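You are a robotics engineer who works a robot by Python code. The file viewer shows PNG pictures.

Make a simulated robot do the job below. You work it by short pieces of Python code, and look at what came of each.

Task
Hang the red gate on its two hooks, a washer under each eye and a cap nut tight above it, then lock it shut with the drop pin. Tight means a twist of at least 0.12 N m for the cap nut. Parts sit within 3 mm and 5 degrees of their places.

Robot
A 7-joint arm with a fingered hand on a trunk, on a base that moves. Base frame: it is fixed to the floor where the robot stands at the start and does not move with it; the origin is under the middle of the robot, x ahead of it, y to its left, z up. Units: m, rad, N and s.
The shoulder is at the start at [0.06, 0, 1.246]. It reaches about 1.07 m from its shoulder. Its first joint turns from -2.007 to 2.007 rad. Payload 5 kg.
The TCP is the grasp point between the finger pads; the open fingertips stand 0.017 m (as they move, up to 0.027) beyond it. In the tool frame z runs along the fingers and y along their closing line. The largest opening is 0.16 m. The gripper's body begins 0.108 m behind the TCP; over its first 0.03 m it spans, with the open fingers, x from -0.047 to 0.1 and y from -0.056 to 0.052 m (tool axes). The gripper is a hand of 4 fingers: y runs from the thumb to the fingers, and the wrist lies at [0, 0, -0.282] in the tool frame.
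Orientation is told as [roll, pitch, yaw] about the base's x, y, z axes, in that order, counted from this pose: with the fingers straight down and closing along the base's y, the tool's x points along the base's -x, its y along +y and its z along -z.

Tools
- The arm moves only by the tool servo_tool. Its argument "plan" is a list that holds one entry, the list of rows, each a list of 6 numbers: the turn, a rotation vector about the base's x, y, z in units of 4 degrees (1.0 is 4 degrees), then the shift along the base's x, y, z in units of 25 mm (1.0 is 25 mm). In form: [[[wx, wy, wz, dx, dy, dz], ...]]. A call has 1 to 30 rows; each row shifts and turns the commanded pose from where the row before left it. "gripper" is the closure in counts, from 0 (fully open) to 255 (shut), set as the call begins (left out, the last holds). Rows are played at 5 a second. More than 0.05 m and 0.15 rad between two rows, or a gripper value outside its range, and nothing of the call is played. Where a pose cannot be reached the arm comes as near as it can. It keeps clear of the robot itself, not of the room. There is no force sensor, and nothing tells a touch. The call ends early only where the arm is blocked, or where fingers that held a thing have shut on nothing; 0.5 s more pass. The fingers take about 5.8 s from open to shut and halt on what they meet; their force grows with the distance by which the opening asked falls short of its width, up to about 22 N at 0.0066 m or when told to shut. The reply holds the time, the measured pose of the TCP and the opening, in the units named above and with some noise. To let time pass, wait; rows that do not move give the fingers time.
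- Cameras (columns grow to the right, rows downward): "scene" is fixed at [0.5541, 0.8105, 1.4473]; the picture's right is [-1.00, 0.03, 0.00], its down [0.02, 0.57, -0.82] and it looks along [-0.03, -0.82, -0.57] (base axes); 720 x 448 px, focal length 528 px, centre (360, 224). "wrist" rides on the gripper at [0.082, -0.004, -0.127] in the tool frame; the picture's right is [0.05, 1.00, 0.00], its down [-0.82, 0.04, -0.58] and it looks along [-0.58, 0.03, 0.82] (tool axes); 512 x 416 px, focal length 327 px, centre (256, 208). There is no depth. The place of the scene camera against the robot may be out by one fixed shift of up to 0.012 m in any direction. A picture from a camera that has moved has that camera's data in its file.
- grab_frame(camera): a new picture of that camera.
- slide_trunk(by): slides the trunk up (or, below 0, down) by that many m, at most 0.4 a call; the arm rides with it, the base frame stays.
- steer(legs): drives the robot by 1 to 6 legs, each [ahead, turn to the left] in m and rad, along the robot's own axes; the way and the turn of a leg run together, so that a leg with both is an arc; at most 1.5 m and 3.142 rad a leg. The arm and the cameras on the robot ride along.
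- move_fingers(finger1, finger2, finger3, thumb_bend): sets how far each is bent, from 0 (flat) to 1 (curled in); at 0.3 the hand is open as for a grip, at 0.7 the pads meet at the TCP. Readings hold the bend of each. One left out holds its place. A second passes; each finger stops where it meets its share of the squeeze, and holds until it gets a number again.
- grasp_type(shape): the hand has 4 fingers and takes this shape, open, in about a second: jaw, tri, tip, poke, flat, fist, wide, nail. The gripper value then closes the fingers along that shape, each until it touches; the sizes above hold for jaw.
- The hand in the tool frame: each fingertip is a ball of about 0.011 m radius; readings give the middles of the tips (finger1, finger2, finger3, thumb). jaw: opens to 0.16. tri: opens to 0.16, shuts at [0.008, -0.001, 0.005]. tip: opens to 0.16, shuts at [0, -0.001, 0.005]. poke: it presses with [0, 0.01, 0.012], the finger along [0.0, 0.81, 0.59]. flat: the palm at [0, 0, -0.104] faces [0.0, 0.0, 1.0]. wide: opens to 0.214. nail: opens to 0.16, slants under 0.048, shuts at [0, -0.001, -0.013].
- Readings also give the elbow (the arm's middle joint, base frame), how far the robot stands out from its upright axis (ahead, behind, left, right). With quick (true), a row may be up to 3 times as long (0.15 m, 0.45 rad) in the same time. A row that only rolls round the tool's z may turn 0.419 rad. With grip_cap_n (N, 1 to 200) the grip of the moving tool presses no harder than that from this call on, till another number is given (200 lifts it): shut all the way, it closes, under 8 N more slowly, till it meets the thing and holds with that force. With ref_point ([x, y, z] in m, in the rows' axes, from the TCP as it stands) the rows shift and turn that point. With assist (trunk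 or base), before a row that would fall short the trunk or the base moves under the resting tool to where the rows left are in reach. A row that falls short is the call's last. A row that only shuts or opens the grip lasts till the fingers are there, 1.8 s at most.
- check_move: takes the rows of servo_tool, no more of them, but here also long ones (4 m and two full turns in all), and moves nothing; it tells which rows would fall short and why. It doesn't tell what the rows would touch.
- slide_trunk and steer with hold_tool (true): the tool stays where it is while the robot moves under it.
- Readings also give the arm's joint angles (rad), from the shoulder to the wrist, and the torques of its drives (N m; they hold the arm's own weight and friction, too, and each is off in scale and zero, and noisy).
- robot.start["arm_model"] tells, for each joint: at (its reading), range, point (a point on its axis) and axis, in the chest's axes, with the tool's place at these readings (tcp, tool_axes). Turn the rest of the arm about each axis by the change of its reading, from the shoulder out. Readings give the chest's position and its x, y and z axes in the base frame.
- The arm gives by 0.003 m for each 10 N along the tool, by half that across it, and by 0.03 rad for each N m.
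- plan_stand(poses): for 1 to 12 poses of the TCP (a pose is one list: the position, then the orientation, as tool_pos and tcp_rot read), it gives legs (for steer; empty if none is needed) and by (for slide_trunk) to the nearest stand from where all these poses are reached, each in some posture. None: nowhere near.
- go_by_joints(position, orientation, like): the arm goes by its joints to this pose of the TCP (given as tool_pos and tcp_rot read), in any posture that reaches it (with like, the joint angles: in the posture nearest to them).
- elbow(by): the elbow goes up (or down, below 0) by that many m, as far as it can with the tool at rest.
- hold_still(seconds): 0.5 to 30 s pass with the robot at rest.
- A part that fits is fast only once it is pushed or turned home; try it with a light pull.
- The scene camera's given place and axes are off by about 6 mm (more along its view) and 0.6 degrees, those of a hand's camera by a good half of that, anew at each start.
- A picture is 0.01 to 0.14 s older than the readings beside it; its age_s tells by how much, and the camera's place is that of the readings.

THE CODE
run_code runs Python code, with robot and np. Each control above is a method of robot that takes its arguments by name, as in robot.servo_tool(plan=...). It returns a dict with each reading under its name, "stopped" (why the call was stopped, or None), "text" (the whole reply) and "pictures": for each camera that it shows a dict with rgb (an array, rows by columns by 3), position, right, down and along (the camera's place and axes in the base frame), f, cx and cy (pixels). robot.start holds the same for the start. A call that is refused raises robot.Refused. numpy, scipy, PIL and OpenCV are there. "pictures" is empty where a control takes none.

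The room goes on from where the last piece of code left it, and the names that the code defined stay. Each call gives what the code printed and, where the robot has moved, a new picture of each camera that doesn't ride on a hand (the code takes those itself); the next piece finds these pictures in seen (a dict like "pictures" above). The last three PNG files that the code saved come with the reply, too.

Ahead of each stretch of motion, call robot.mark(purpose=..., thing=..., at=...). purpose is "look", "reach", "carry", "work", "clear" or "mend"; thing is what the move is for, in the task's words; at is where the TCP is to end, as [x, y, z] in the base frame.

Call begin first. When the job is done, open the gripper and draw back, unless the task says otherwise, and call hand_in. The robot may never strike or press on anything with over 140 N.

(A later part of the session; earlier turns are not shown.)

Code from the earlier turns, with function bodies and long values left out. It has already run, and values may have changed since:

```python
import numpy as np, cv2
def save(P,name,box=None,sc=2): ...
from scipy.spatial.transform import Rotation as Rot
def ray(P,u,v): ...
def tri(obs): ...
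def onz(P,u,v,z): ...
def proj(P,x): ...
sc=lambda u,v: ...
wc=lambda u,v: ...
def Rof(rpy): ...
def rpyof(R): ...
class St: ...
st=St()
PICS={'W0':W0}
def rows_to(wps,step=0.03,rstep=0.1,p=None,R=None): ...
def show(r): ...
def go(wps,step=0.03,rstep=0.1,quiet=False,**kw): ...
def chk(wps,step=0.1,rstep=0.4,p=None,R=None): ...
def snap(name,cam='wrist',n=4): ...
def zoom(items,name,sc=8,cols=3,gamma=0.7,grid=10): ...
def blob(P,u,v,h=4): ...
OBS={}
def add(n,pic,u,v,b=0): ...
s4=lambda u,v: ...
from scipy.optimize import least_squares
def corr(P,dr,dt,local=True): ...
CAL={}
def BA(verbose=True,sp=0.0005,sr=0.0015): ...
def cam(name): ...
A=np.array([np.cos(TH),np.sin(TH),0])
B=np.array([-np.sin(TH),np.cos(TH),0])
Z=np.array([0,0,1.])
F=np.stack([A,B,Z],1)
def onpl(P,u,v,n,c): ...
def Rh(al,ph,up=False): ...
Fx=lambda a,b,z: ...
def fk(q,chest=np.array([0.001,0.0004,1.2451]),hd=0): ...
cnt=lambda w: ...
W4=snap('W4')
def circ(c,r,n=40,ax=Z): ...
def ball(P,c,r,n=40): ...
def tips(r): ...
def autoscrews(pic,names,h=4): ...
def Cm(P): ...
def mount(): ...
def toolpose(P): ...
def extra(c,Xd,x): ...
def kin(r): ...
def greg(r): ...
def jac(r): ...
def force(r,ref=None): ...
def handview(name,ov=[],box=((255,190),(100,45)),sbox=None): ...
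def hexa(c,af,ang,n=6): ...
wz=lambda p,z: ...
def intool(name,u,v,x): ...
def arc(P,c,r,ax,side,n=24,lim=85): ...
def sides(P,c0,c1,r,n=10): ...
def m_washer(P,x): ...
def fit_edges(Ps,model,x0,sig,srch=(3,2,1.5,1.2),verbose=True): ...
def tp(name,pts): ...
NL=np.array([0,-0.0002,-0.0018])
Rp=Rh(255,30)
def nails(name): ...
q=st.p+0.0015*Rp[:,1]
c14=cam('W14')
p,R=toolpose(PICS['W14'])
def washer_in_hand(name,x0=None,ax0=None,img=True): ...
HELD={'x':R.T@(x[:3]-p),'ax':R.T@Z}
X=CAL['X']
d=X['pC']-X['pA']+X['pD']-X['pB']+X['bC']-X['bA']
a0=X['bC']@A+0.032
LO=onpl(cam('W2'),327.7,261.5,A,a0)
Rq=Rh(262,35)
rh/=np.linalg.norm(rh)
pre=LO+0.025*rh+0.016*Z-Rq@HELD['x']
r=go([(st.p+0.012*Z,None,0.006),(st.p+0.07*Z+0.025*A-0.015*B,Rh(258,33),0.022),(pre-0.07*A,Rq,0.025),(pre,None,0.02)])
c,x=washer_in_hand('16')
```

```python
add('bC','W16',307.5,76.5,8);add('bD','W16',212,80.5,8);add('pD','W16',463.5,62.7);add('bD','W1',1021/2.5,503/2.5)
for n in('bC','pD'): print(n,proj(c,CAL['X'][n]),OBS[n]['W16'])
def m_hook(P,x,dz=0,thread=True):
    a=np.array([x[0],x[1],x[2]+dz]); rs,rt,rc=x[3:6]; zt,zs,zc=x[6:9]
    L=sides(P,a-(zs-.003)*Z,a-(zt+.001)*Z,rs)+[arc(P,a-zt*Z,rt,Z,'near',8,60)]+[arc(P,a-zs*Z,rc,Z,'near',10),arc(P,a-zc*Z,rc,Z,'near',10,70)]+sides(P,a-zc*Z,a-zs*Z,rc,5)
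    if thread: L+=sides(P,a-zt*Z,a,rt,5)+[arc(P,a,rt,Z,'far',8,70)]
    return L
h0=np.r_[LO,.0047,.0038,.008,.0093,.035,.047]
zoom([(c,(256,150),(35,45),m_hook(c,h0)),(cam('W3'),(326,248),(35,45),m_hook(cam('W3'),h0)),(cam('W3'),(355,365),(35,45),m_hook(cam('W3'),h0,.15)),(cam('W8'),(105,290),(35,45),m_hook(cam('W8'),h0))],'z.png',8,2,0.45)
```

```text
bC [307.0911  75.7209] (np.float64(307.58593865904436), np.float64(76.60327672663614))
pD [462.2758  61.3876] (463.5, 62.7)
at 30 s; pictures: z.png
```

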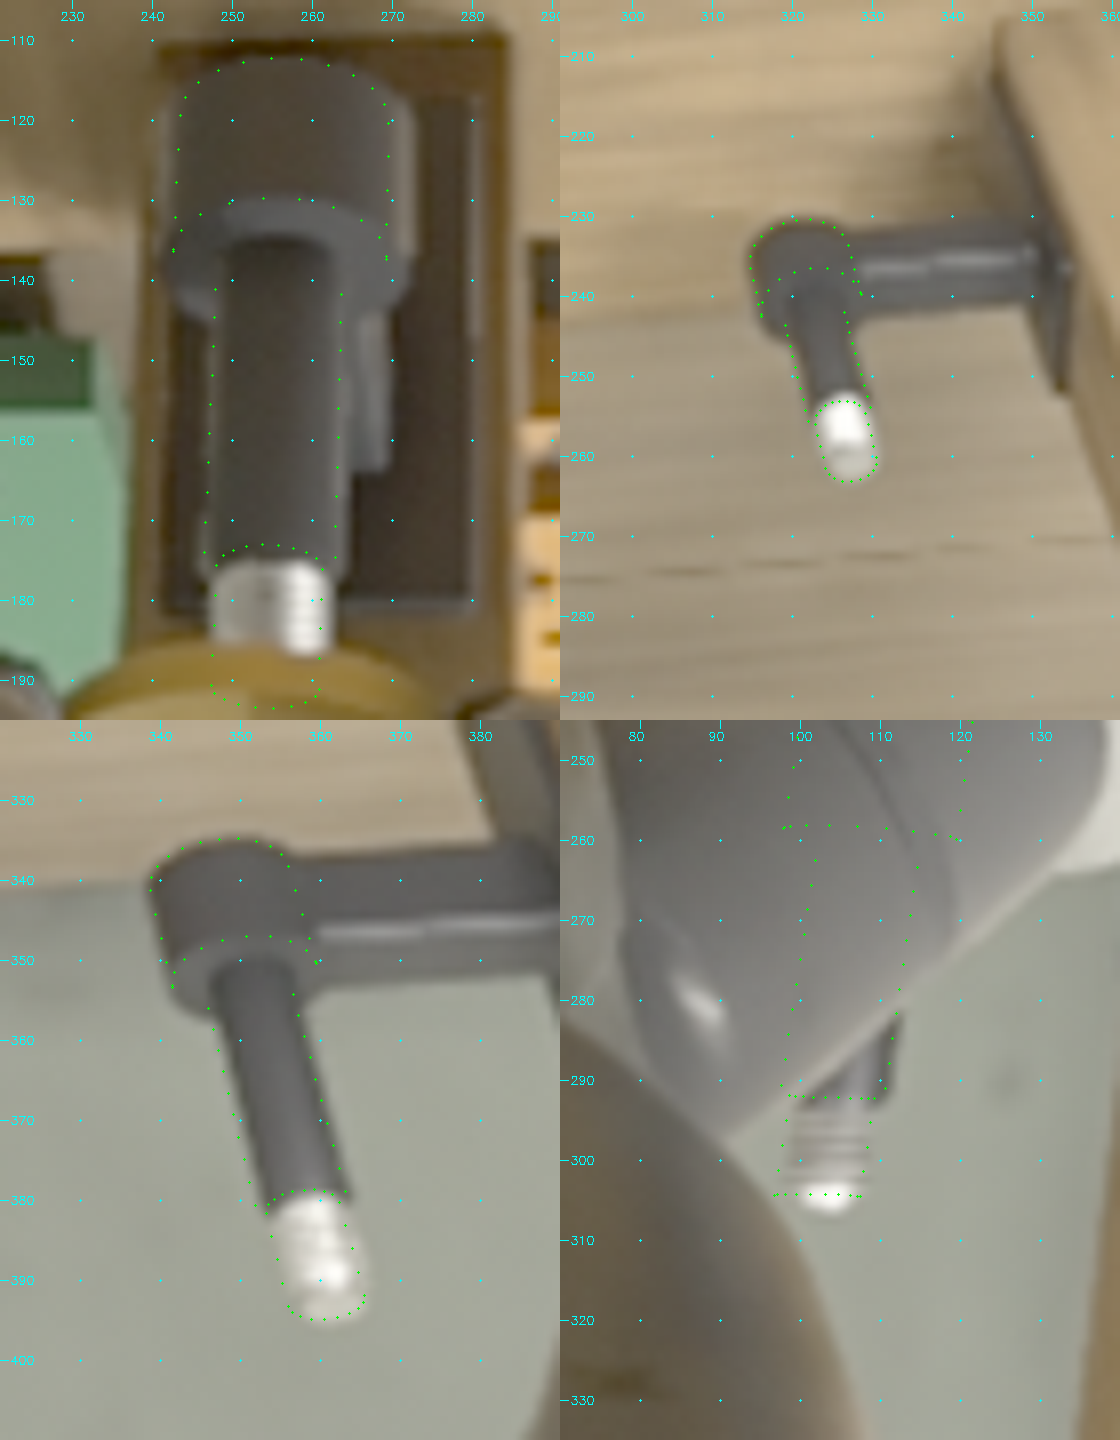

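```python
add('pD','W13',228.8,205.6);add('pC','W15',302.7,191.2);add('pC','W8',316.3,120.6,9);add('pC','W5',320.3,168.5);add('pD','W9',222.2,205.0)
for nm in('W8','W13','W15','W4'):
    cc=cam(nm); xx=fit_edges(cc,m_washer,np.r_[CAL['X']['w2'],0,0],[.001,.001,.001,.001,.001],srch=(5,3,2,1.5)); add('w2',nm,*proj(cc,xx[:3]))
for nm in('W4','W5'):
    cc=cam(nm); xx=fit_edges(cc,m_washer,np.r_[CAL['X']['w1'],0,0],[.001,.001,.001,.001,.001],srch=(3,2,1.5)); add('w1',nm,*proj(cc,xx[:3]))
for nm in('W16','W3','W2','W8'):
    cc=cam(nm); mm=(lambda P,x:m_hook(P,x,thread=nm!='W16')) if nm!='W8' else None
    if mm:
        xx=fit_edges(cc,mm,h0,[.001]*3+[.0005]*3+[.0002]*3); add('lo',nm,*proj(cc,xx[:3]-xx[6]*Z)); add('losh',nm,*proj(cc,xx[:3]-xx[7]*Z))
    if nm in('W3','W2'):
        xx=fit_edges(cc,m_hook,h0+np.r_[0,0,.15,[0]*6],[.001]*3+[.0005]*3+[.0002]*3); add('up',nm,*proj(cc,xx[:3]-xx[6]*Z))
add('lo','W8',104.6,292.6)
OBS['pB'].pop('W0')
def extra(c,Xd,x):
    p,R=toolpose(W4); cc=corr(W4,x[6:9],x[9:12])
    T=p+np.array([[0,0.0295,0.006],[0,-0.0318,0.004]])@R.T
    return [((proj(cc,T)-[[316,194.3],[188.3,188.5]])/1.0).ravel(),(Xd['lo']-Xd['losh'])[:2]/0.0001,(Xd['lo']-Xd['up'])[:2]/0.0001]
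CAL['extra']=extra; print(mount().std(0),CAL['tm'])
BA(sp=0.0005,sr=0.001)
```

```text
fit [ 0.5382  0.2974  0.8208 -0.0001 -0.0001] med res px 0.2 used 0.91
fit [ 0.5402  0.2978  0.821   0.0001 -0.0001] med res px 0.2 used 0.96
fit [ 0.5389  0.2981  0.8191 -0.     -0.0001] med res px 0.34 used 0.65
fit [ 0.5396  0.2978  0.82    0.     -0.    ] med res px 0.19 used 0.97
fit [ 0.5318  0.3451  0.82   -0.0001 -0.0001] med res px 0.11 used 0.9
fit [ 0.5327  0.3454  0.8197 -0.0001 -0.0001] med res px 0.2 used 0.97
fit [0.6893 0.3755 0.9122 0.0052 0.0034 0.0092 0.0092 0.035  0.0471] med res px 0.22 used 0.98
fit [0.6894 0.376  0.9111 0.0048 0.0034 0.0087 0.0093 0.035  0.047 ] med res px 0.11 used 0.88
fit [0.6893 0.3764 1.0618 0.0047 0.0031 0.009  0.0093 0.0351 0.047 ] med res px 0.1 used 0.86
fit [0.6895 0.3761 0.9112 0.0048 0.0034 0.0087 0.0093 0.035  0.047 ] med res px 0.19 used 0.88
fit [0.6896 0.3759 1.0623 0.0047 0.0032 0.009  0.0092 0.0351 0.0471] med res px 0.12 used 0.91
[0.0007 0.001  0.0008] [ 0.081  -0.0044 -0.1278]
cost 37.17869273204325 n 110 scene [-0.0073 -0.0043  0.0094 -0.0047 -0.0018  0.0017] wrist [-0.0006  0.0029 -0.      0.0001 -0.0026 -0.0034] sd [0.0019 0.0018 0.0016 0.0005 0.0007 0.0007]
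W0 [-0.0002  0.0005  0.0005  0.0002  0.0002 -0.    ]
W1 [ 0.0003 -0.0011 -0.0008 -0.0003 -0.0002  0.0002]
W13 [ 0.0001  0.0002  0.      0.0003 -0.0005 -0.0001]
W15 [ 0.0002 -0.     -0.0004 -0.001   0.0006  0.0002]
W16 [ 0.0001  0.     -0.0002  0.0001 -0.0006  0.0002]
W2 [-0.0001  0.0002  0.0009  0.0007  0.     -0.    ]
W3 [-0.0001 -0.0001  0.0002 -0.0002  0.0002 -0.0003]
W4 [-0.0002  0.      0.0002 -0.      0.0003 -0.001 ]
W5 [-0.0002  0.0003  0.      0.0006  0.0003 -0.    ]
W8 [-0.0001 -0.0003 -0.0004 -0.0007 -0.0001  0.0001]
W9 [ 0.0002  0.0001  0.      0.0001 -0.0005  0.    ]
pA [0.5471 0.1228 0.809 ] [0.0007 0.0007 0.0008] maxres 0.16
pB [0.5912 0.1308 0.8089] [0.0012 0.0008 0.0008] maxres 0.71
pC [0.5065 0.3639 0.8091] [0.0004 0.0005 0.0008] maxres 2.91
pD [0.5499 0.3711 0.809 ] [0.0004 0.0005 0.0008] maxres 0.15
bA [0.693  0.1596 0.826 ] [0.0007 0.0008 0.0008] maxres 0.17
bC [0.6564 0.377  0.826 ] [0.0005 0.0007 0.0008] maxres 0.1
gA [ 0.6158 -0.0435  0.8095] [0.001  0.0009 0.0011] maxres 0.05
gB [0.6066 0.0102 0.8095] [0.001  0.0009 0.0011] maxres 0.04
gC [0.7883 0.0408 0.8095] [0.0013 0.0011 0.0011] maxres 0.06
gD [ 0.7968 -0.0126  0.8095] [0.0012 0.0011 0.0011] maxres 0.05
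w1 [0.5318 0.3458 0.8198] [0.0005 0.0006 0.0008] maxres 0.45
w2 [0.5396 0.2983 0.8198] [0.0005 0.0005 0.0008] maxres 0.41
pin [0.5639 0.1537 0.8671] [0.0006 0.0007 0.001 ] maxres 0.36
n1 [0.5477 0.2508 0.828 ] [0.0006 0.0006 0.0008] maxres 0.44
n2 [0.5555 0.2033 0.8279] [0.0006 0.0006 0.001 ] maxres 0.11
bD [0.7194 0.3879 0.8259] [0.0006 0.0009 0.0008] maxres 0.6
lo [0.6888 0.3762 0.9016] [0.0005 0.0006 0.0008] maxres 0.13
losh [0.6888 0.3762 0.8759] [0.0005 0.0006 0.0008] maxres 0.02
up [0.6888 0.3762 1.0522] [0.0005 0.0006 0.0008] maxres 0.17
at 30 s; pictures: none, as the robot has not moved
```

```python
OBS['w2'].pop('W15')
BA(False,sp=0.0005,sr=0.001)
for nm,g in(('13',[.5332,.3442,.82]),('9',[.532,.3434,.82]),('8',[.5312,.3436,.82])):
    a=fit_edges([cam('W'+nm)],m_washer,np.r_[g,0,0],[.005,.005,.005,.001,.001],verbose=False)
    b=fit_edges([cam('W'+nm),cam('S'+nm)],m_washer,a,[.005,.005,.005,.001,.001],verbose=False); print(nm,a[:3],b[:3],'depth bias',(b-a)[:3]@cam('W'+nm)['along'])
c=cam('W16'); x=fit_edges(c,m_washer,x,[.005,.005,.005,.1,.1]); HK=CAL['X']['lo']; print('washer',x[:3],'hook',HK,'diff',HK-x[:3])
p,R=toolpose(PICS['W16']); print(p,st.p,st.last['tool_pos'])
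```

```text
cost 26.770729540026096 n 108 scene [-0.0074 -0.0048  0.0093 -0.0043 -0.0018  0.0017] wrist [-0.0013  0.0031 -0.0003  0.0001 -0.0028 -0.0034] sd [0.0019 0.0018 0.0016 0.0005 0.0007 0.0007]
13 [0.5326 0.345  0.8198] [0.5326 0.3452 0.8198] depth bias 0.00013307933233943479
9 [0.5314 0.3434 0.8199] [0.5315 0.3433 0.82  ] depth bias -8.344429417273317e-05
8 [0.5304 0.3419 0.8209] [0.5314 0.3433 0.82  ] depth bias 0.0018796435101472173
fit [ 0.6912  0.3522  0.9263 -0.0011 -0.0707] med res px 0.21 used 0.79
washer [0.6912 0.3522 0.9263] hook [0.6887 0.3764 0.9017] diff [-0.0025  0.0242 -0.0246]
[0.6902 0.35   0.9248] [0.6895 0.3503 0.9241] [0.6893, 0.3499, 0.9251]
at 30 s; pictures: none, as the robot has not moved
```

```python
def relocate(name,names,h=8,sp=0.0007,sr=0.001):
    x=CAL['x'];P=PICS[name];c=corr(P,x[6:9],x[9:12]);Xs=np.array([CAL['X'][n] for n in names])
    uv=np.array([blob(P,*proj(c,X_),h) for X_ in Xs])
    s=least_squares(lambda e:np.r_[((proj(corr(P,x[6:9]+e[:3],x[9:12]+e[3:]),Xs)-uv)/0.25).ravel(),e[:3]/sr,e[3:]/sp],np.zeros(6),x_scale=1e-3)
    print('reloc',s.x[3:]*1000,'res',s.fun[:-6].round(1)); CAL['cams'][name]=corr(P,x[6:9]+s.x[:3],x[9:12]+s.x[3:]); return CAL['cams'][name]
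HP=np.array([.005,.0036,.009,.0093,.035,.047])
def hookfit(c,dz=0,thread=False):
    return fit_edges(c,lambda P,x:m_hook(P,x,thread=thread),np.r_[HK+(0.0093+dz)*Z,HP],[.001]*3+[.0003]*3+[.0001]*3)
r=go([(st.p+[-0.0025,0.0242,-0.007],None,0.013),(st.p+[-0.0025,0.0242,-0.009],)]); print(force(r))
snap('W17'); c=relocate('W17',['bC','bD']); p,R=toolpose(PICS['W17'])
x=fit_edges(c,m_washer,np.r_[p+R@HELD['x'],x[3:]],[.005,.005,.005,.1,.1]); h=hookfit(c); print('diff',HK-x[:3],h[:3]-x[:3])
zoom([(c,(255,185),(60,55),m_washer(c,x)+m_hook(c,h)+[np.linspace(x[:3],x[:3]-0.04*Z,20)])],'z.png',9,1,0.5)
```

```text
t 31.3 stopped None pos [0.6876, 0.3737, 0.9159] err mm [ 0.5871 -0.8117  0.7714] rot [-0.004, -0.61, 1.603] rerr deg [-0.04 -0.19  0.1 ] w 0.0136
  q [-0.358, 1.079, -0.054, 1.274, -1.962, -0.958, -0.105] tau [-0.26, -33.01, 0.64, -8.67, 0.9, -0.16, -0.13] chest [-0.0001, 0.0002, 1.2475]
[ 0.3  0.1 -0.4]
reloc [-0.3194  1.2125  0.3909] res [ 0.1 -0.6 -0.2  1. ]
fit [ 0.69    0.3756  0.9169  0.0465 -0.0716] med res px 0.12 used 0.83
fit [0.6888 0.3759 0.9115 0.0052 0.0035 0.0095 0.0093 0.035  0.047 ] med res px 0.14 used 0.78
diff [-0.0013  0.0009 -0.0152] [-0.0012  0.0003 -0.0054]
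at 31 s; pictures: scene, z.png
```

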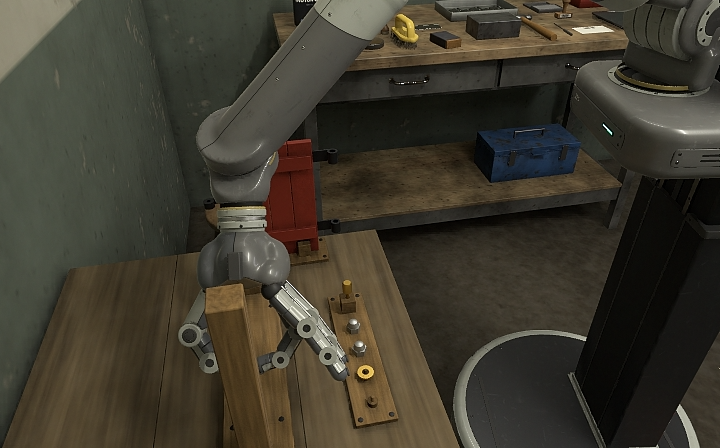

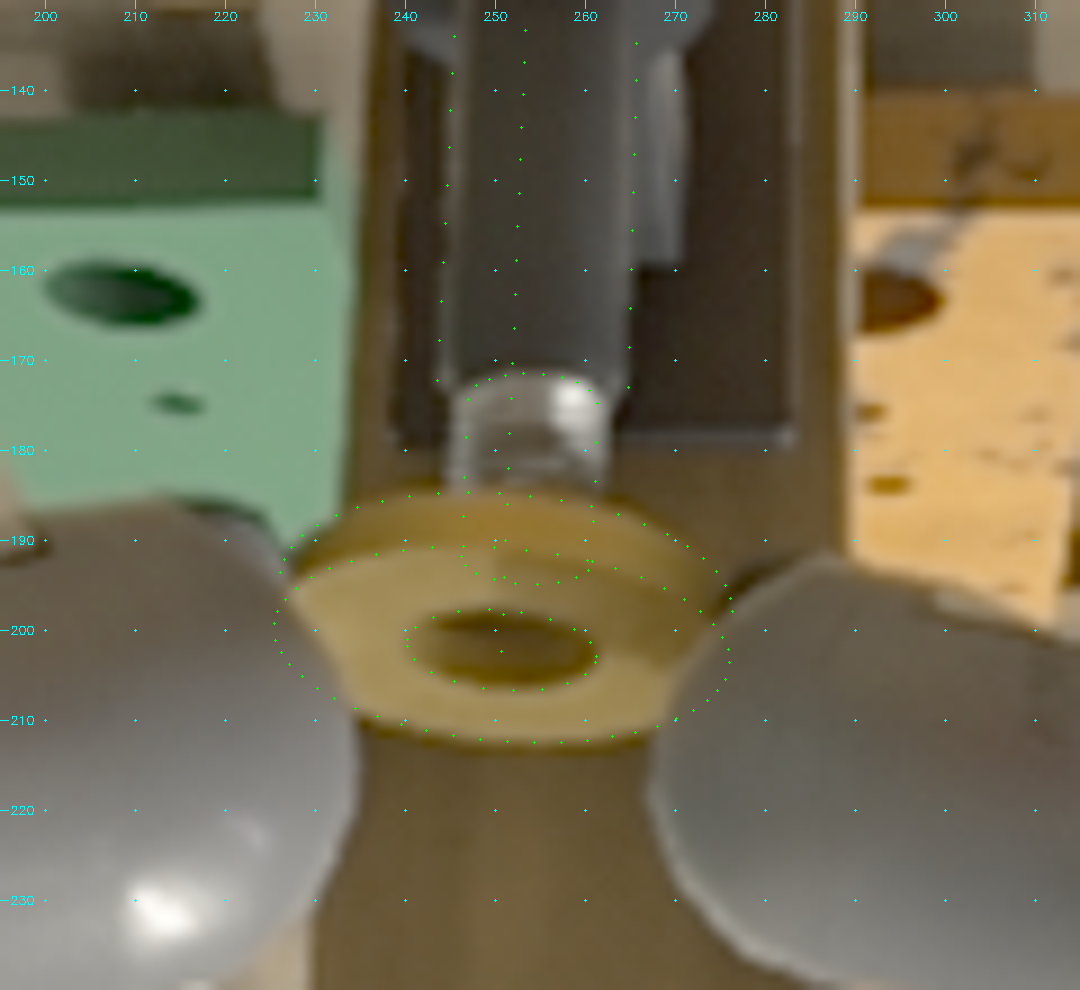

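```python
q=st.p+[-0.0012,0.0007,-0.001]
r=go([(q,),(q-0.008*Z,None,0.004)]); print(force(r))
snap('W18'); c=relocate('W18',['bC','bD']); p,R=toolpose(PICS['W18'])
x=fit_edges(c,m_washer,np.r_[p+R@HELD['x'],x[3:]],[.005,.005,.005,.1,.1]); h=hookfit(c); print('diff',HK-x[:3],h[:3]-x[:3])
zoom([(c,(255,185),(60,55),[np.linspace(x[:3],x[:3]-0.04*Z,20)])],'z.png',9,1,0.5)
```

```text
t 32.1 stopped None pos [0.6873, 0.3746, 0.9061] err mm [ 1.4871 -0.6117 -0.0286] rot [-0.004, -0.611, 1.604] rerr deg [ 0.01 -0.19  0.16] w 0.0136
  q [-0.358, 1.093, -0.052, 1.272, -1.957, -0.949, -0.12] tau [-0.08, -33.12, 0.76, -9.13, 0.76, -0.11, -0.12] chest [-0.0, 0.0002, 1.2475]
[-0.   0.3 -0.5]
reloc [-0.4036 -0.3607  0.2692] res [-0.5 -1.   0.4  0.9]
fit [ 0.6884  0.3765  0.9079  0.0519 -0.0721] med res px 0.21 used 0.8
fit [0.689  0.3758 0.9099 0.005  0.0037 0.0096 0.0093 0.035  0.047 ] med res px 0.5 used 0.74
diff [ 0.0004 -0.0001 -0.0062] [ 0.0007 -0.0008  0.002 ]
at 32 s; pictures: scene, z.png
```

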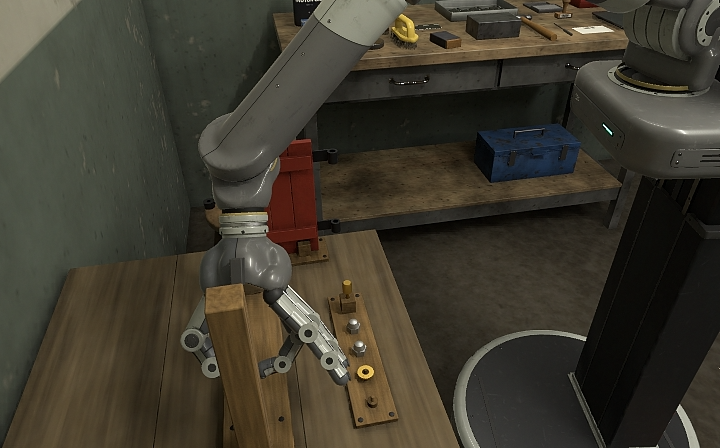

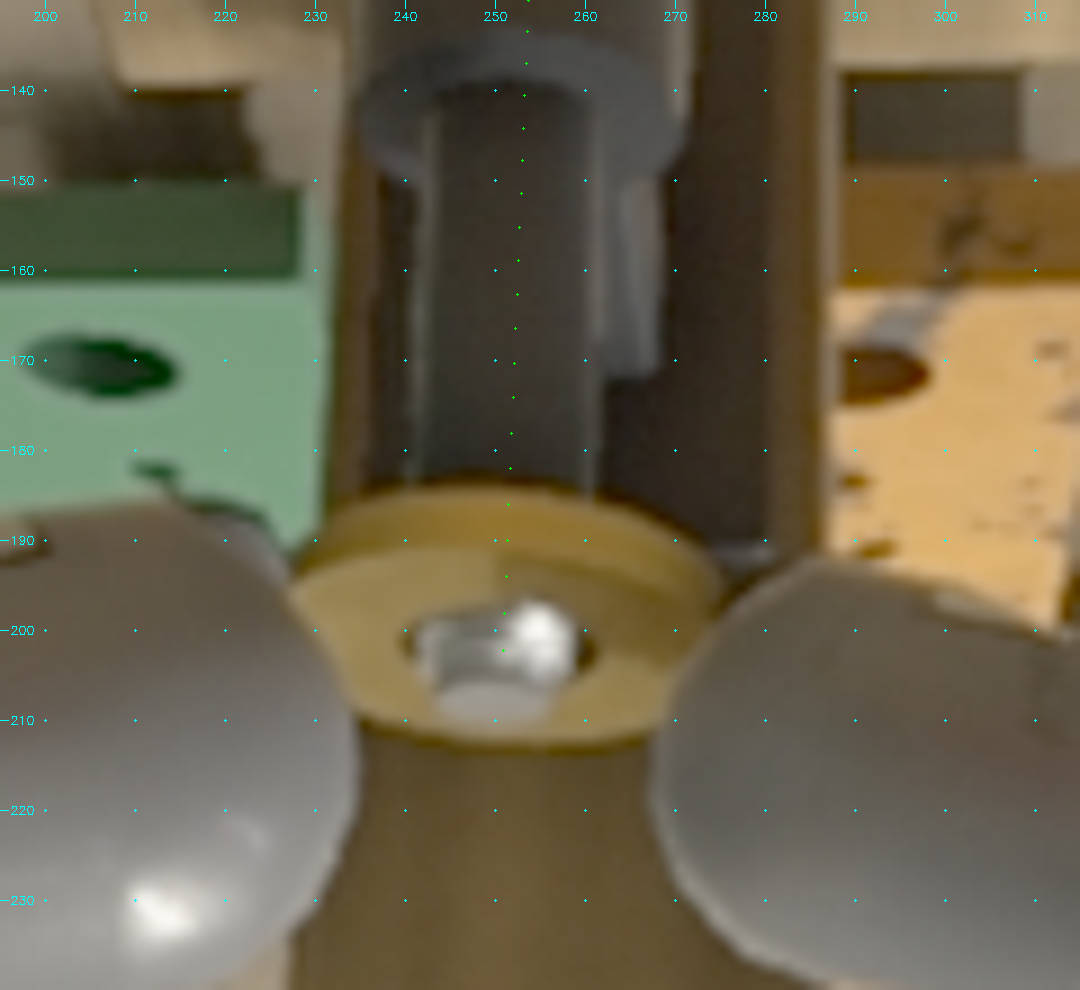

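```python
wc0=st.p+st.R@HELD['x']+[0.0003,0,0]
Rq=Rot.from_rotvec([0,-0.025,0]).as_matrix()@Rh(262,33)
r=go([(wc0-0.003*Z-Rq@HELD['x'],Rq),(wc0-0.009*Z-Rq@HELD['x'],None,0.003),(wc0-0.027*Z-Rq@HELD['x'],None,0.006)]); print(force(r))
c,p,R=handview('19',box=((255,210),(100,50)))
```

```text
t 33.8 stopped None pos [0.6858, 0.3755, 0.8792] err mm [-0.3905  0.3925  0.0695] rot [-0.032, -0.574, 1.619] rerr deg [-0.06 -0.11  0.15] w 0.0136
  q [-0.382, 1.129, -0.07, 1.265, -1.963, -0.892, -0.155] tau [-0.18, -33.03, -0.16, -8.8, 0.62, -0.03, -0.13] chest [-0.0002, 0.0002, 1.2475]
[-0.2  0.4 -0. ]
at 34 s; pictures: scene, z19.png
```

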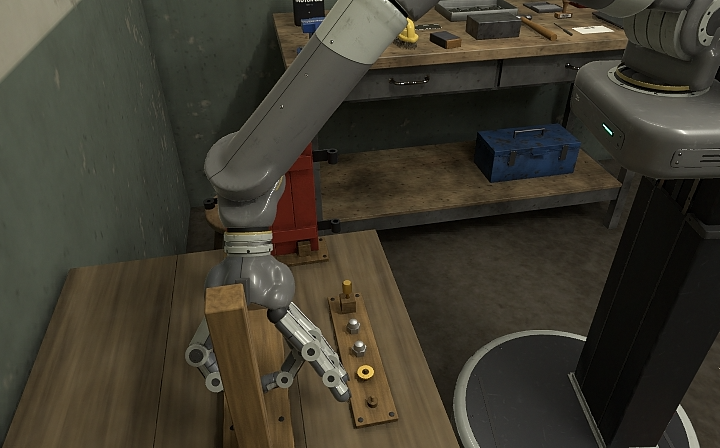

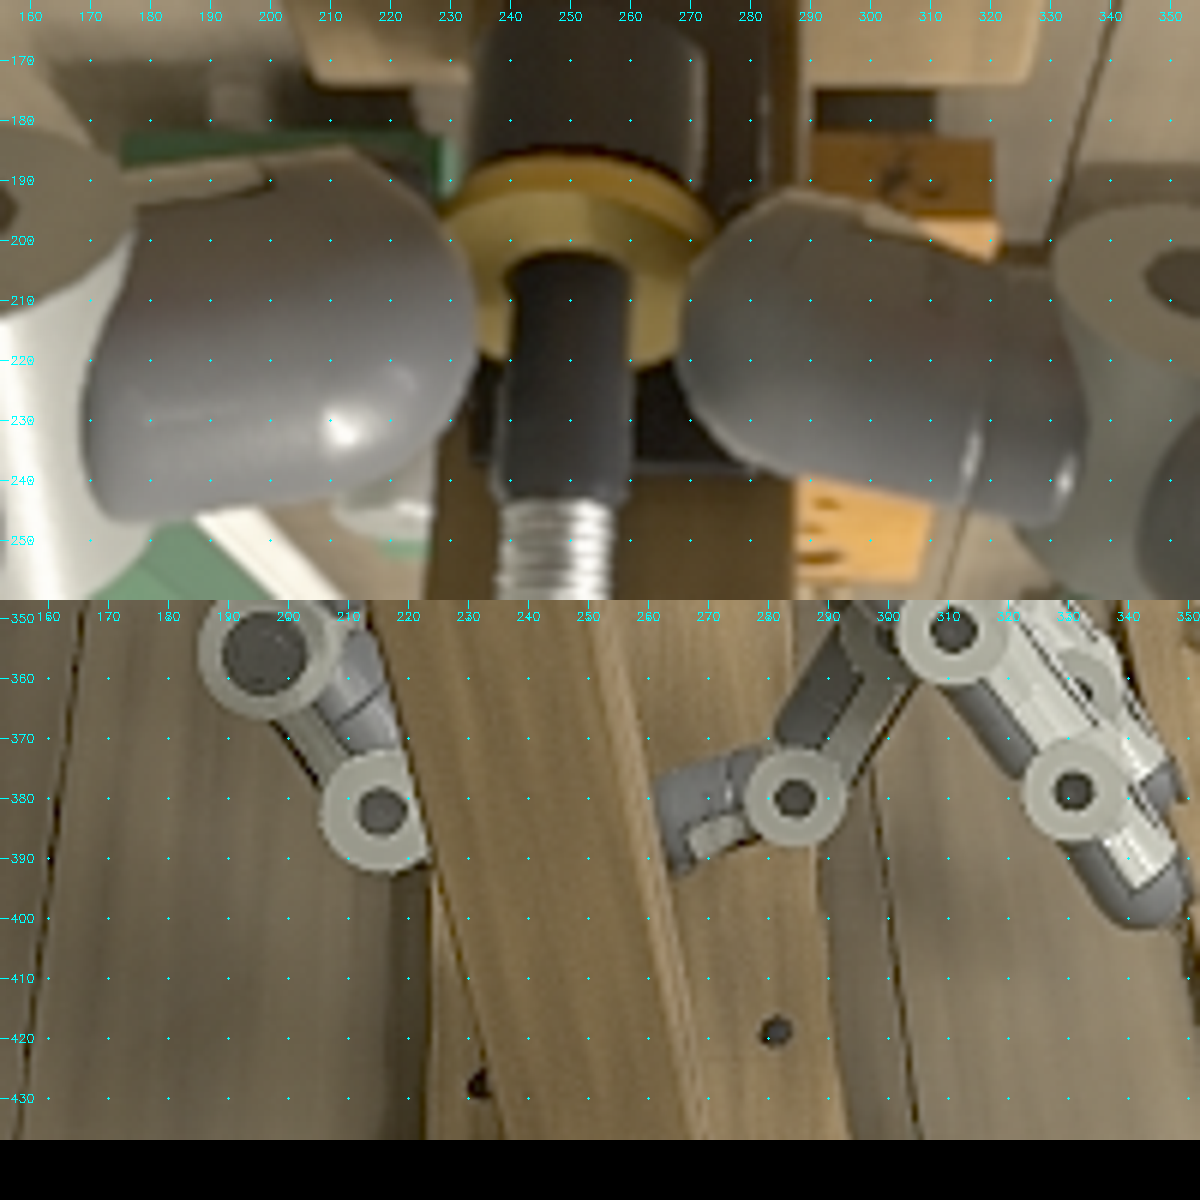

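```python
q=st.p+0.03*rh+0.03*Z
robot.mark(purpose='clear',thing='washer',at=list(q))
r=go([(st.p,),(st.p+0.008*rh+0.008*Z,),(q,None,0.016)],gripper=cnt(0.028),grip_cap_n=10); print(force(r))
snap('W20'); c=relocate('W20',['bC','bD']); p,R=toolpose(PICS['W20'])
x=fit_edges(c,m_washer,np.r_[CAL['X']['losh']+0.003*Z,0,0],[.002,.002,.002,.1,.1]); print(x[:3]-CAL['X']['losh'])
zoom([(c,(255,185),(60,55),[circ(CAL['X']['losh']+0.003*Z,0.012)])],'z.png',9,1,0.5)
```

```text
t 35.9 stopped None pos [0.6885, 0.3453, 0.9092] err mm [1.4656 0.1806 0.0695] rot [-0.032, -0.574, 1.619] rerr deg [-0.06 -0.11  0.15] w 0.0283
  q [-0.333, 1.052, -0.058, 1.332, -1.991, -0.918, -0.159] tau [-1.06, -31.67, -0.02, -9.12, 0.59, -0.3, -0.06] chest [0.0011, -0.0008, 1.2468]
[ 0.5 -0.2  0.3]
reloc [-0.494  -0.1463  0.3313] res [-0.5 -0.6  0.4  0.6]
fit [ 0.6889  0.3751  0.8801 -0.0001 -0.0136] med res px 0.19 used 0.89
[ 0.0001 -0.0013  0.0041]
at 36 s; pictures: scene, z.png
```

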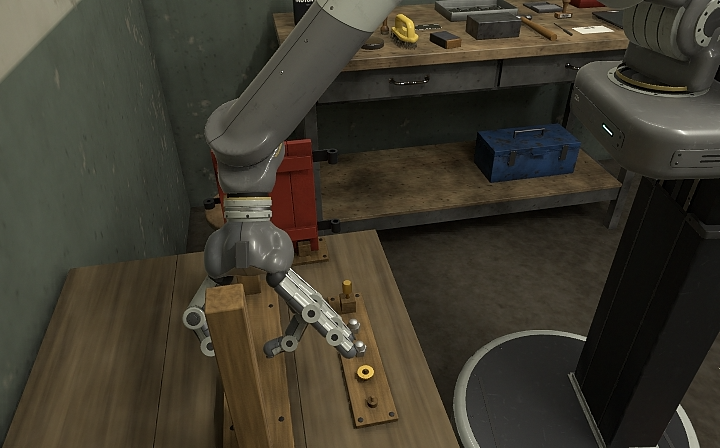

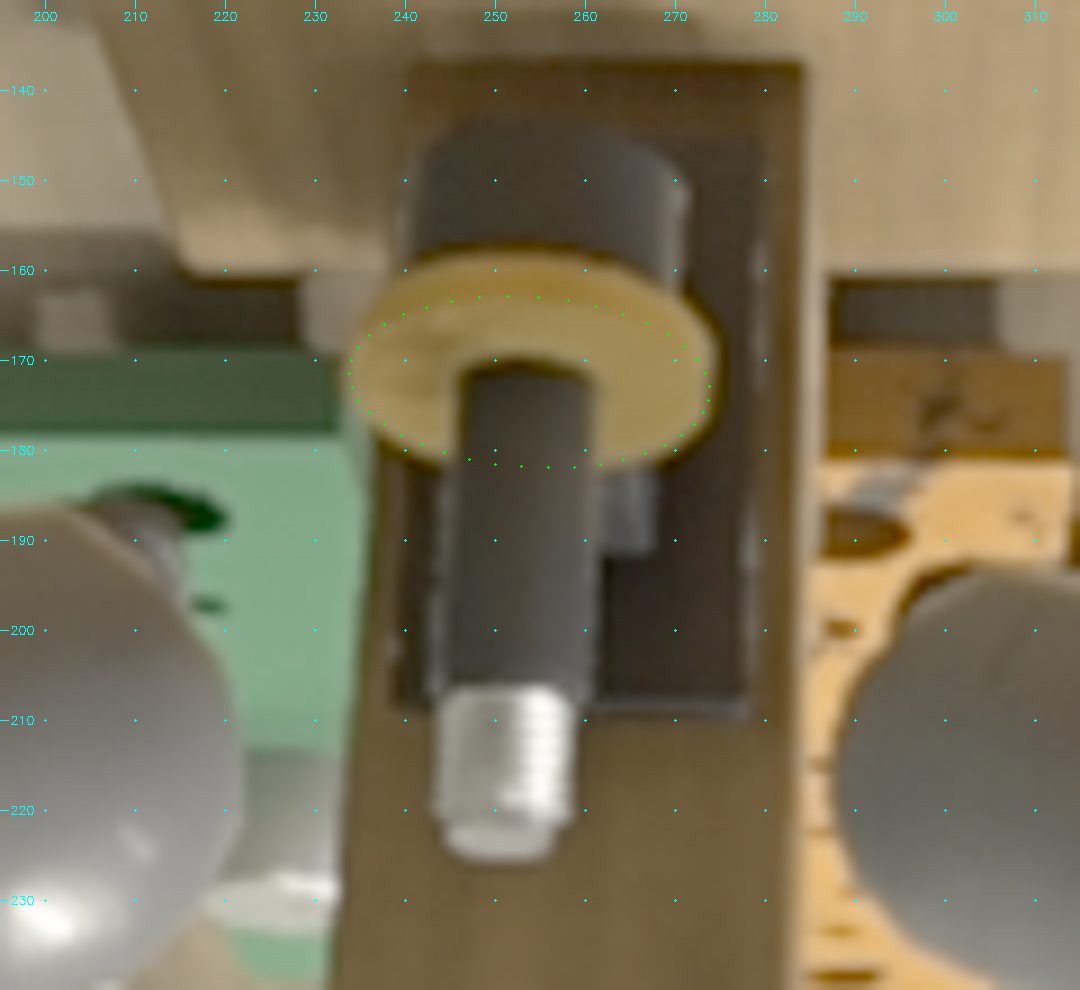

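```python
Rp=Rh(262,20); w2=CAL['X']['w2']; NL=np.array([0,-0.001,-0.0018])
tgt=w2-0.0015*Z-Rp@NL
robot.mark(purpose='reach',thing='second washer',at=list(tgt))
r=go([(st.p-0.06*A-0.02*B,Rh(262,29),0.025),(tgt+0.045*Z+0.012*A,Rp,0.025),(tgt+0.010*Z,None,0.015)]); print(force(r))
c,p,R=handview('21',box=((255,190),(100,45))); print('nail mid',p+R@NL)
x=fit_edges(c,m_washer,np.r_[w2,0,0],[.002,.002,.001,.001,.001],srch=(5,3,2,1.5,1.2)); print('washer-nail',(x[:3]-p-R@NL))
```

```text
t 38.3 stopped None pos [0.5403, 0.2975, 0.8278] err mm [ 1.7063 -1.6128  1.1157] rot [0.002, -0.348, 1.598] rerr deg [-0.06  0.11 -0.01] w 0.0284
  q [-0.463, 0.948, -0.082, 1.806, -1.976, -0.531, -0.426] tau [-0.96, -27.53, -0.17, -5.33, 0.25, -0.32, -0.01] chest [0.0006, -0.0009, 1.2469]
[ 0.2 -0.4  0.2]
nail mid [0.5411 0.2962 0.8293]
fit [0.5399 0.2977 0.8205 0.     0.    ] med res px 0.19 used 0.97
washer-nail [-0.0012  0.0015 -0.0088]
at 38 s; pictures: scene, z21.png
```

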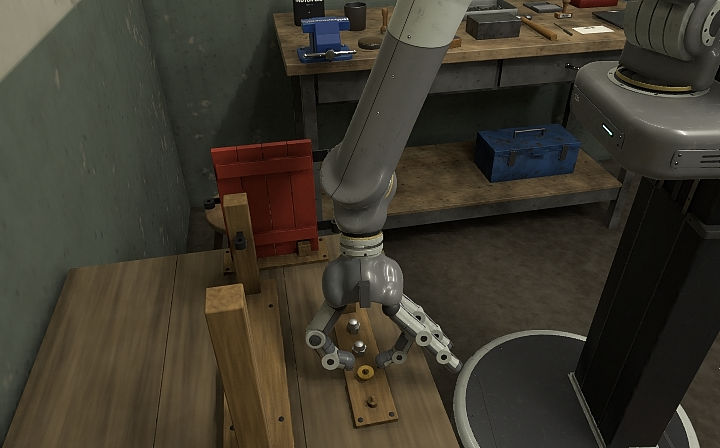

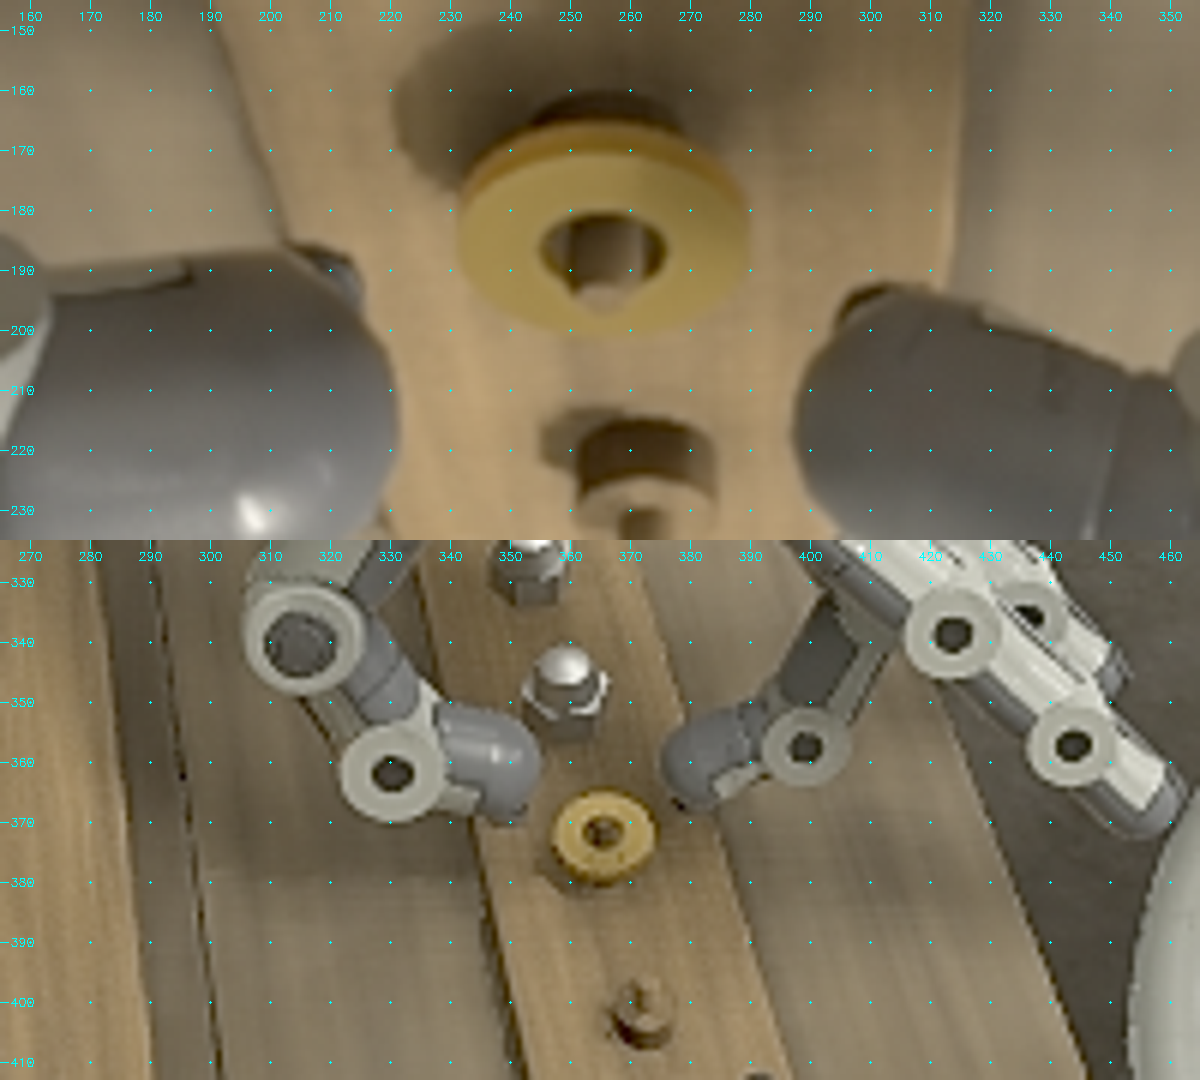

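```python
q=st.p+[-0.0012,0.0014,-0.0108]
r=go([(q,)],step=0.004)
snap('W22');c=cam('W22');p,R=toolpose(PICS['W22'])
x=fit_edges(c,m_washer,np.r_[x[:3],0,0],[.002,.002,.002,.001,.001],srch=(5,3,2,1.5,1.2)); d=x[:3]-p-R@NL; print('washer-nail',d,proj(c,x[:3]))
if abs(d[2]-0.002)<0.0007 and np.abs(d[:2]).max()<0.0016:
    r=go([(q,)]*5,gripper=cnt(0.010),grip_cap_n=2.5); print(r['fingertips'],force(r))
    HELD={'x':R.T@(x[:3]-p),'ax':R.T@Z}
    c,x=washer_in_hand('23')
else: zoom([(c,(255,195),(60,30),m_washer(c,x)+nails('22'))],'z.png',10,1,0.6)
```

```text
t 39.3 stopped None pos [0.5383, 0.3001, 0.8149] err mm [ 0.9063 -0.4128 -0.9843] rot [0.002, -0.348, 1.598] rerr deg [-0.06  0.11 -0.01] w 0.0284
  q [-0.459, 0.972, -0.07, 1.798, -1.963, -0.511, -0.45] tau [-0.28, -27.73, 0.01, -5.3, 0.19, -0.24, -0.12] chest [0.0009, -0.0008, 1.2469]
fit [0.5399 0.2981 0.8202 0.     0.    ] med res px 0.1 used 0.97
washer-nail [ 0.0007 -0.0016  0.0032] [251.4361 203.0617]
at 39 s; pictures: scene, z.png
```

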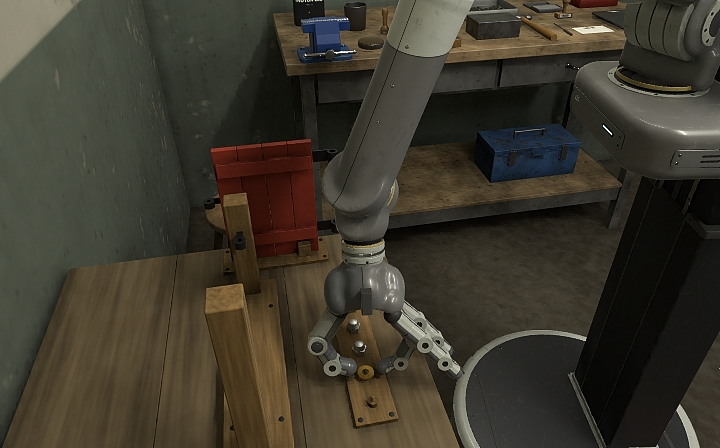

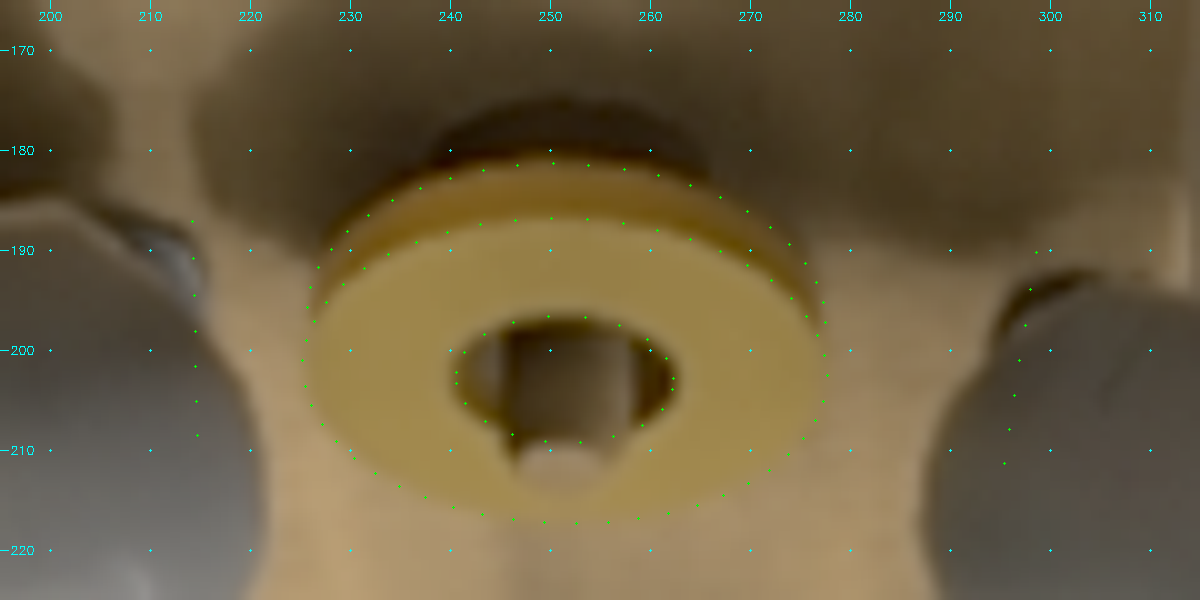

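```python
q=st.p+[0.0002,-0.0012,0.0012]
r=go([(q,)]*6,gripper=cnt(0.010),grip_cap_n=2.5); print(r['fingertips'],force(r))
HELD={'x':R.T@(x[:3]-p-[0.0002,-0.0012,0.0012]),'ax':R.T@Z}
c,x=washer_in_hand('23')
```

```text
t 40.8 stopped None pos [0.5401, 0.2978, 0.8169] err mm [ 2.5063 -1.5128 -0.1843] rot [0.002, -0.348, 1.598] rerr deg [-0.06  0.11 -0.01] w 0.0149
  q [-0.457, 0.969, -0.073, 1.798, -1.965, -0.515, -0.449] tau [-0.83, -27.28, -0.13, -5.46, 0.18, -0.32, -0.11] chest [0.0008, -0.0009, 1.2469]
[[0.0297, 0.1139, -0.0054], [-0.0002, 0.0161, -0.0123], [-0.0293, 0.1139, -0.0056], [-0.0005, -0.0219, -0.0142]] [ 0.1 -0.4  0.8]
fit [0.5427 0.2971 0.8216 0.0194 0.005 ] med res px 0.19 used 0.82
in tool [-0.0004 -0.0023 -0.0038] [-0.347  -0.0216 -0.9376] px [249.9414 202.4317]
at 41 s; pictures: scene, z.png
```

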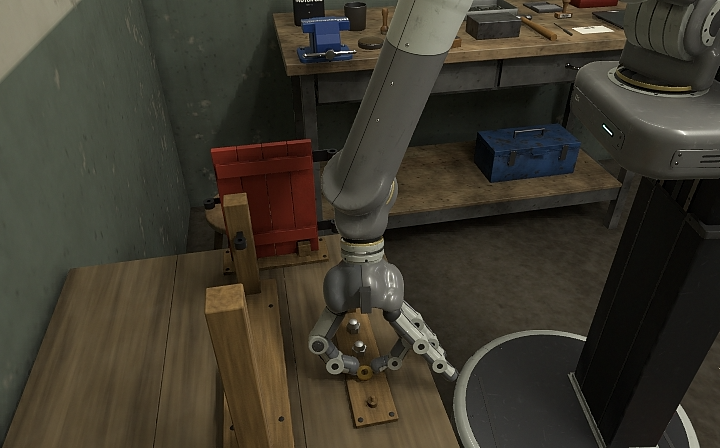

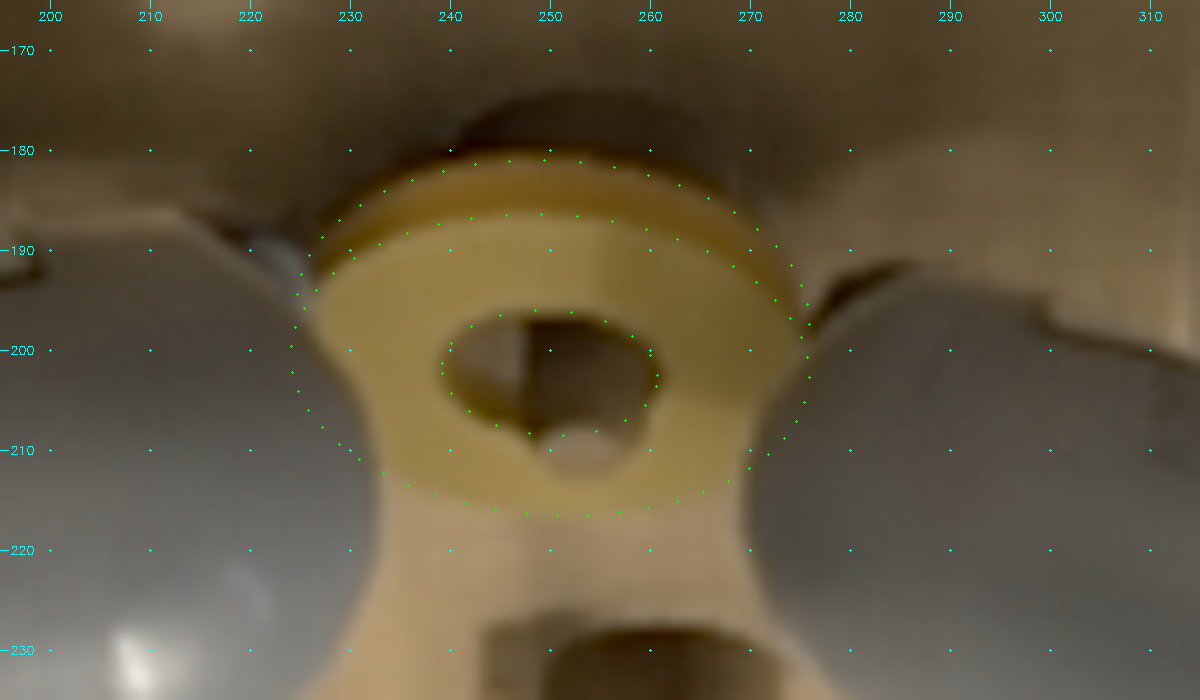

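```python
UP=HK+0.1505*Z
tgt=UP+0.019*Z-Rp@HELD['x']+[-0.0012,0.0006,0]
robot.mark(purpose='carry',thing='second washer',at=list(tgt-0.04*Z))
r=go([(st.p+[-0.0013,0,0.003],),(st.p+[-0.0013,0,0.014],None,0.006),(st.p+[0.02,0.01,0.12],None,0.028),(tgt-0.09*A-0.03*B-0.02*Z,None,0.03),(tgt-0.05*A-0.015*B+0.008*Z,None,0.027),(tgt+0.004*Z-0.008*A,None,0.02),(tgt,)]); print(force(r))
c,x=washer_in_hand('24',img=False); h=hookfit(c,0.1505); print('diff',UP-x[:3],h[:3]-x[:3])
zoom([(c,(255,185),(60,55),m_washer(c,x)+m_hook(c,h)+[np.linspace(x[:3],x[:3]-0.04*Z,20)])],'z.png',9,1,0.5); save(PICS['W24'],'w.png',None,2)
```

```text
t 42.2 stopped stopped in row 6: the held thing left the tool; the commanded pose is now the measured one pos [0.549, 0.3038, 0.8905] err mm [-136.1892  -74.0957 -176.9924] rot [0.002, -0.348, 1.598] rerr deg [-0.06  0.11 -0.01] w 0.0104
  q [-0.531, 0.827, -0.164, 1.82, -2.039, -0.648, -0.255] tau [-0.75, -25.96, -1.75, -6.51, 0.13, -0.25, -0.08] chest [-0.0004, -0.0002, 1.246]
t: 42.2
tool_pos: [0.549, 0.3038, 0.8905]
tcp_rot: [0.002, -0.348, 1.598]
grip_width: 0.0104
shape: nail
bend: [0.01, 0.73, 0.04, 0.58]
fingertips: [[0.0303, 0.1248, -0.014], [0.0005, 0.0153, -0.0118], [-0.0299, 0.1223, -0.0119], [-0.0009, -0.0177, -0.0133]]
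joint angles: [-0.531, 0.827, -0.164, 1.82, -2.039, -0.648, -0.255]
joint torques: [-0.75, -25.96, -1.75, -6.51, 0.13, -0.25, -0.08]
elbow: [0.3309, 0.1537, 1.4781]
joints allow a turn about the tool's z of: [3.316, -3.142]
trunk travel left (down, up): [-0.855, 0.135]
robot x, y, heading: [0.0027, -0.0006, -0.0]
stands out: [0.635, 0.302, 0.345, 0.345]
chest position: [-0.0004, -0.0002, 1.246]
chest axes: [[1.0, 0.0, 0.0003], [0.0, 1.0, 0.0], [-0.0003, 0.0, 1.0]]
stopped in row 6: the held thing left the tool; the commanded pose is now the measured one
[0.3 0.3 1.1]
fit [ 0.5524  0.3035  0.8954 -0.096  -0.072 ] med res px 0.51 used 0.65
in tool [ 0.0004 -0.0028 -0.0033] [-0.2757  0.0945 -0.9566] px [248.9161 200.3541]
fit [0.6887 0.3764 1.0615 0.005  0.0036 0.009  0.0093 0.035  0.047 ] med res px 0.65 used 0.93
diff [0.1363 0.0729 0.1568] [0.1363 0.0729 0.1661]
at 42 s; pictures: scene, z.png, w.png
```

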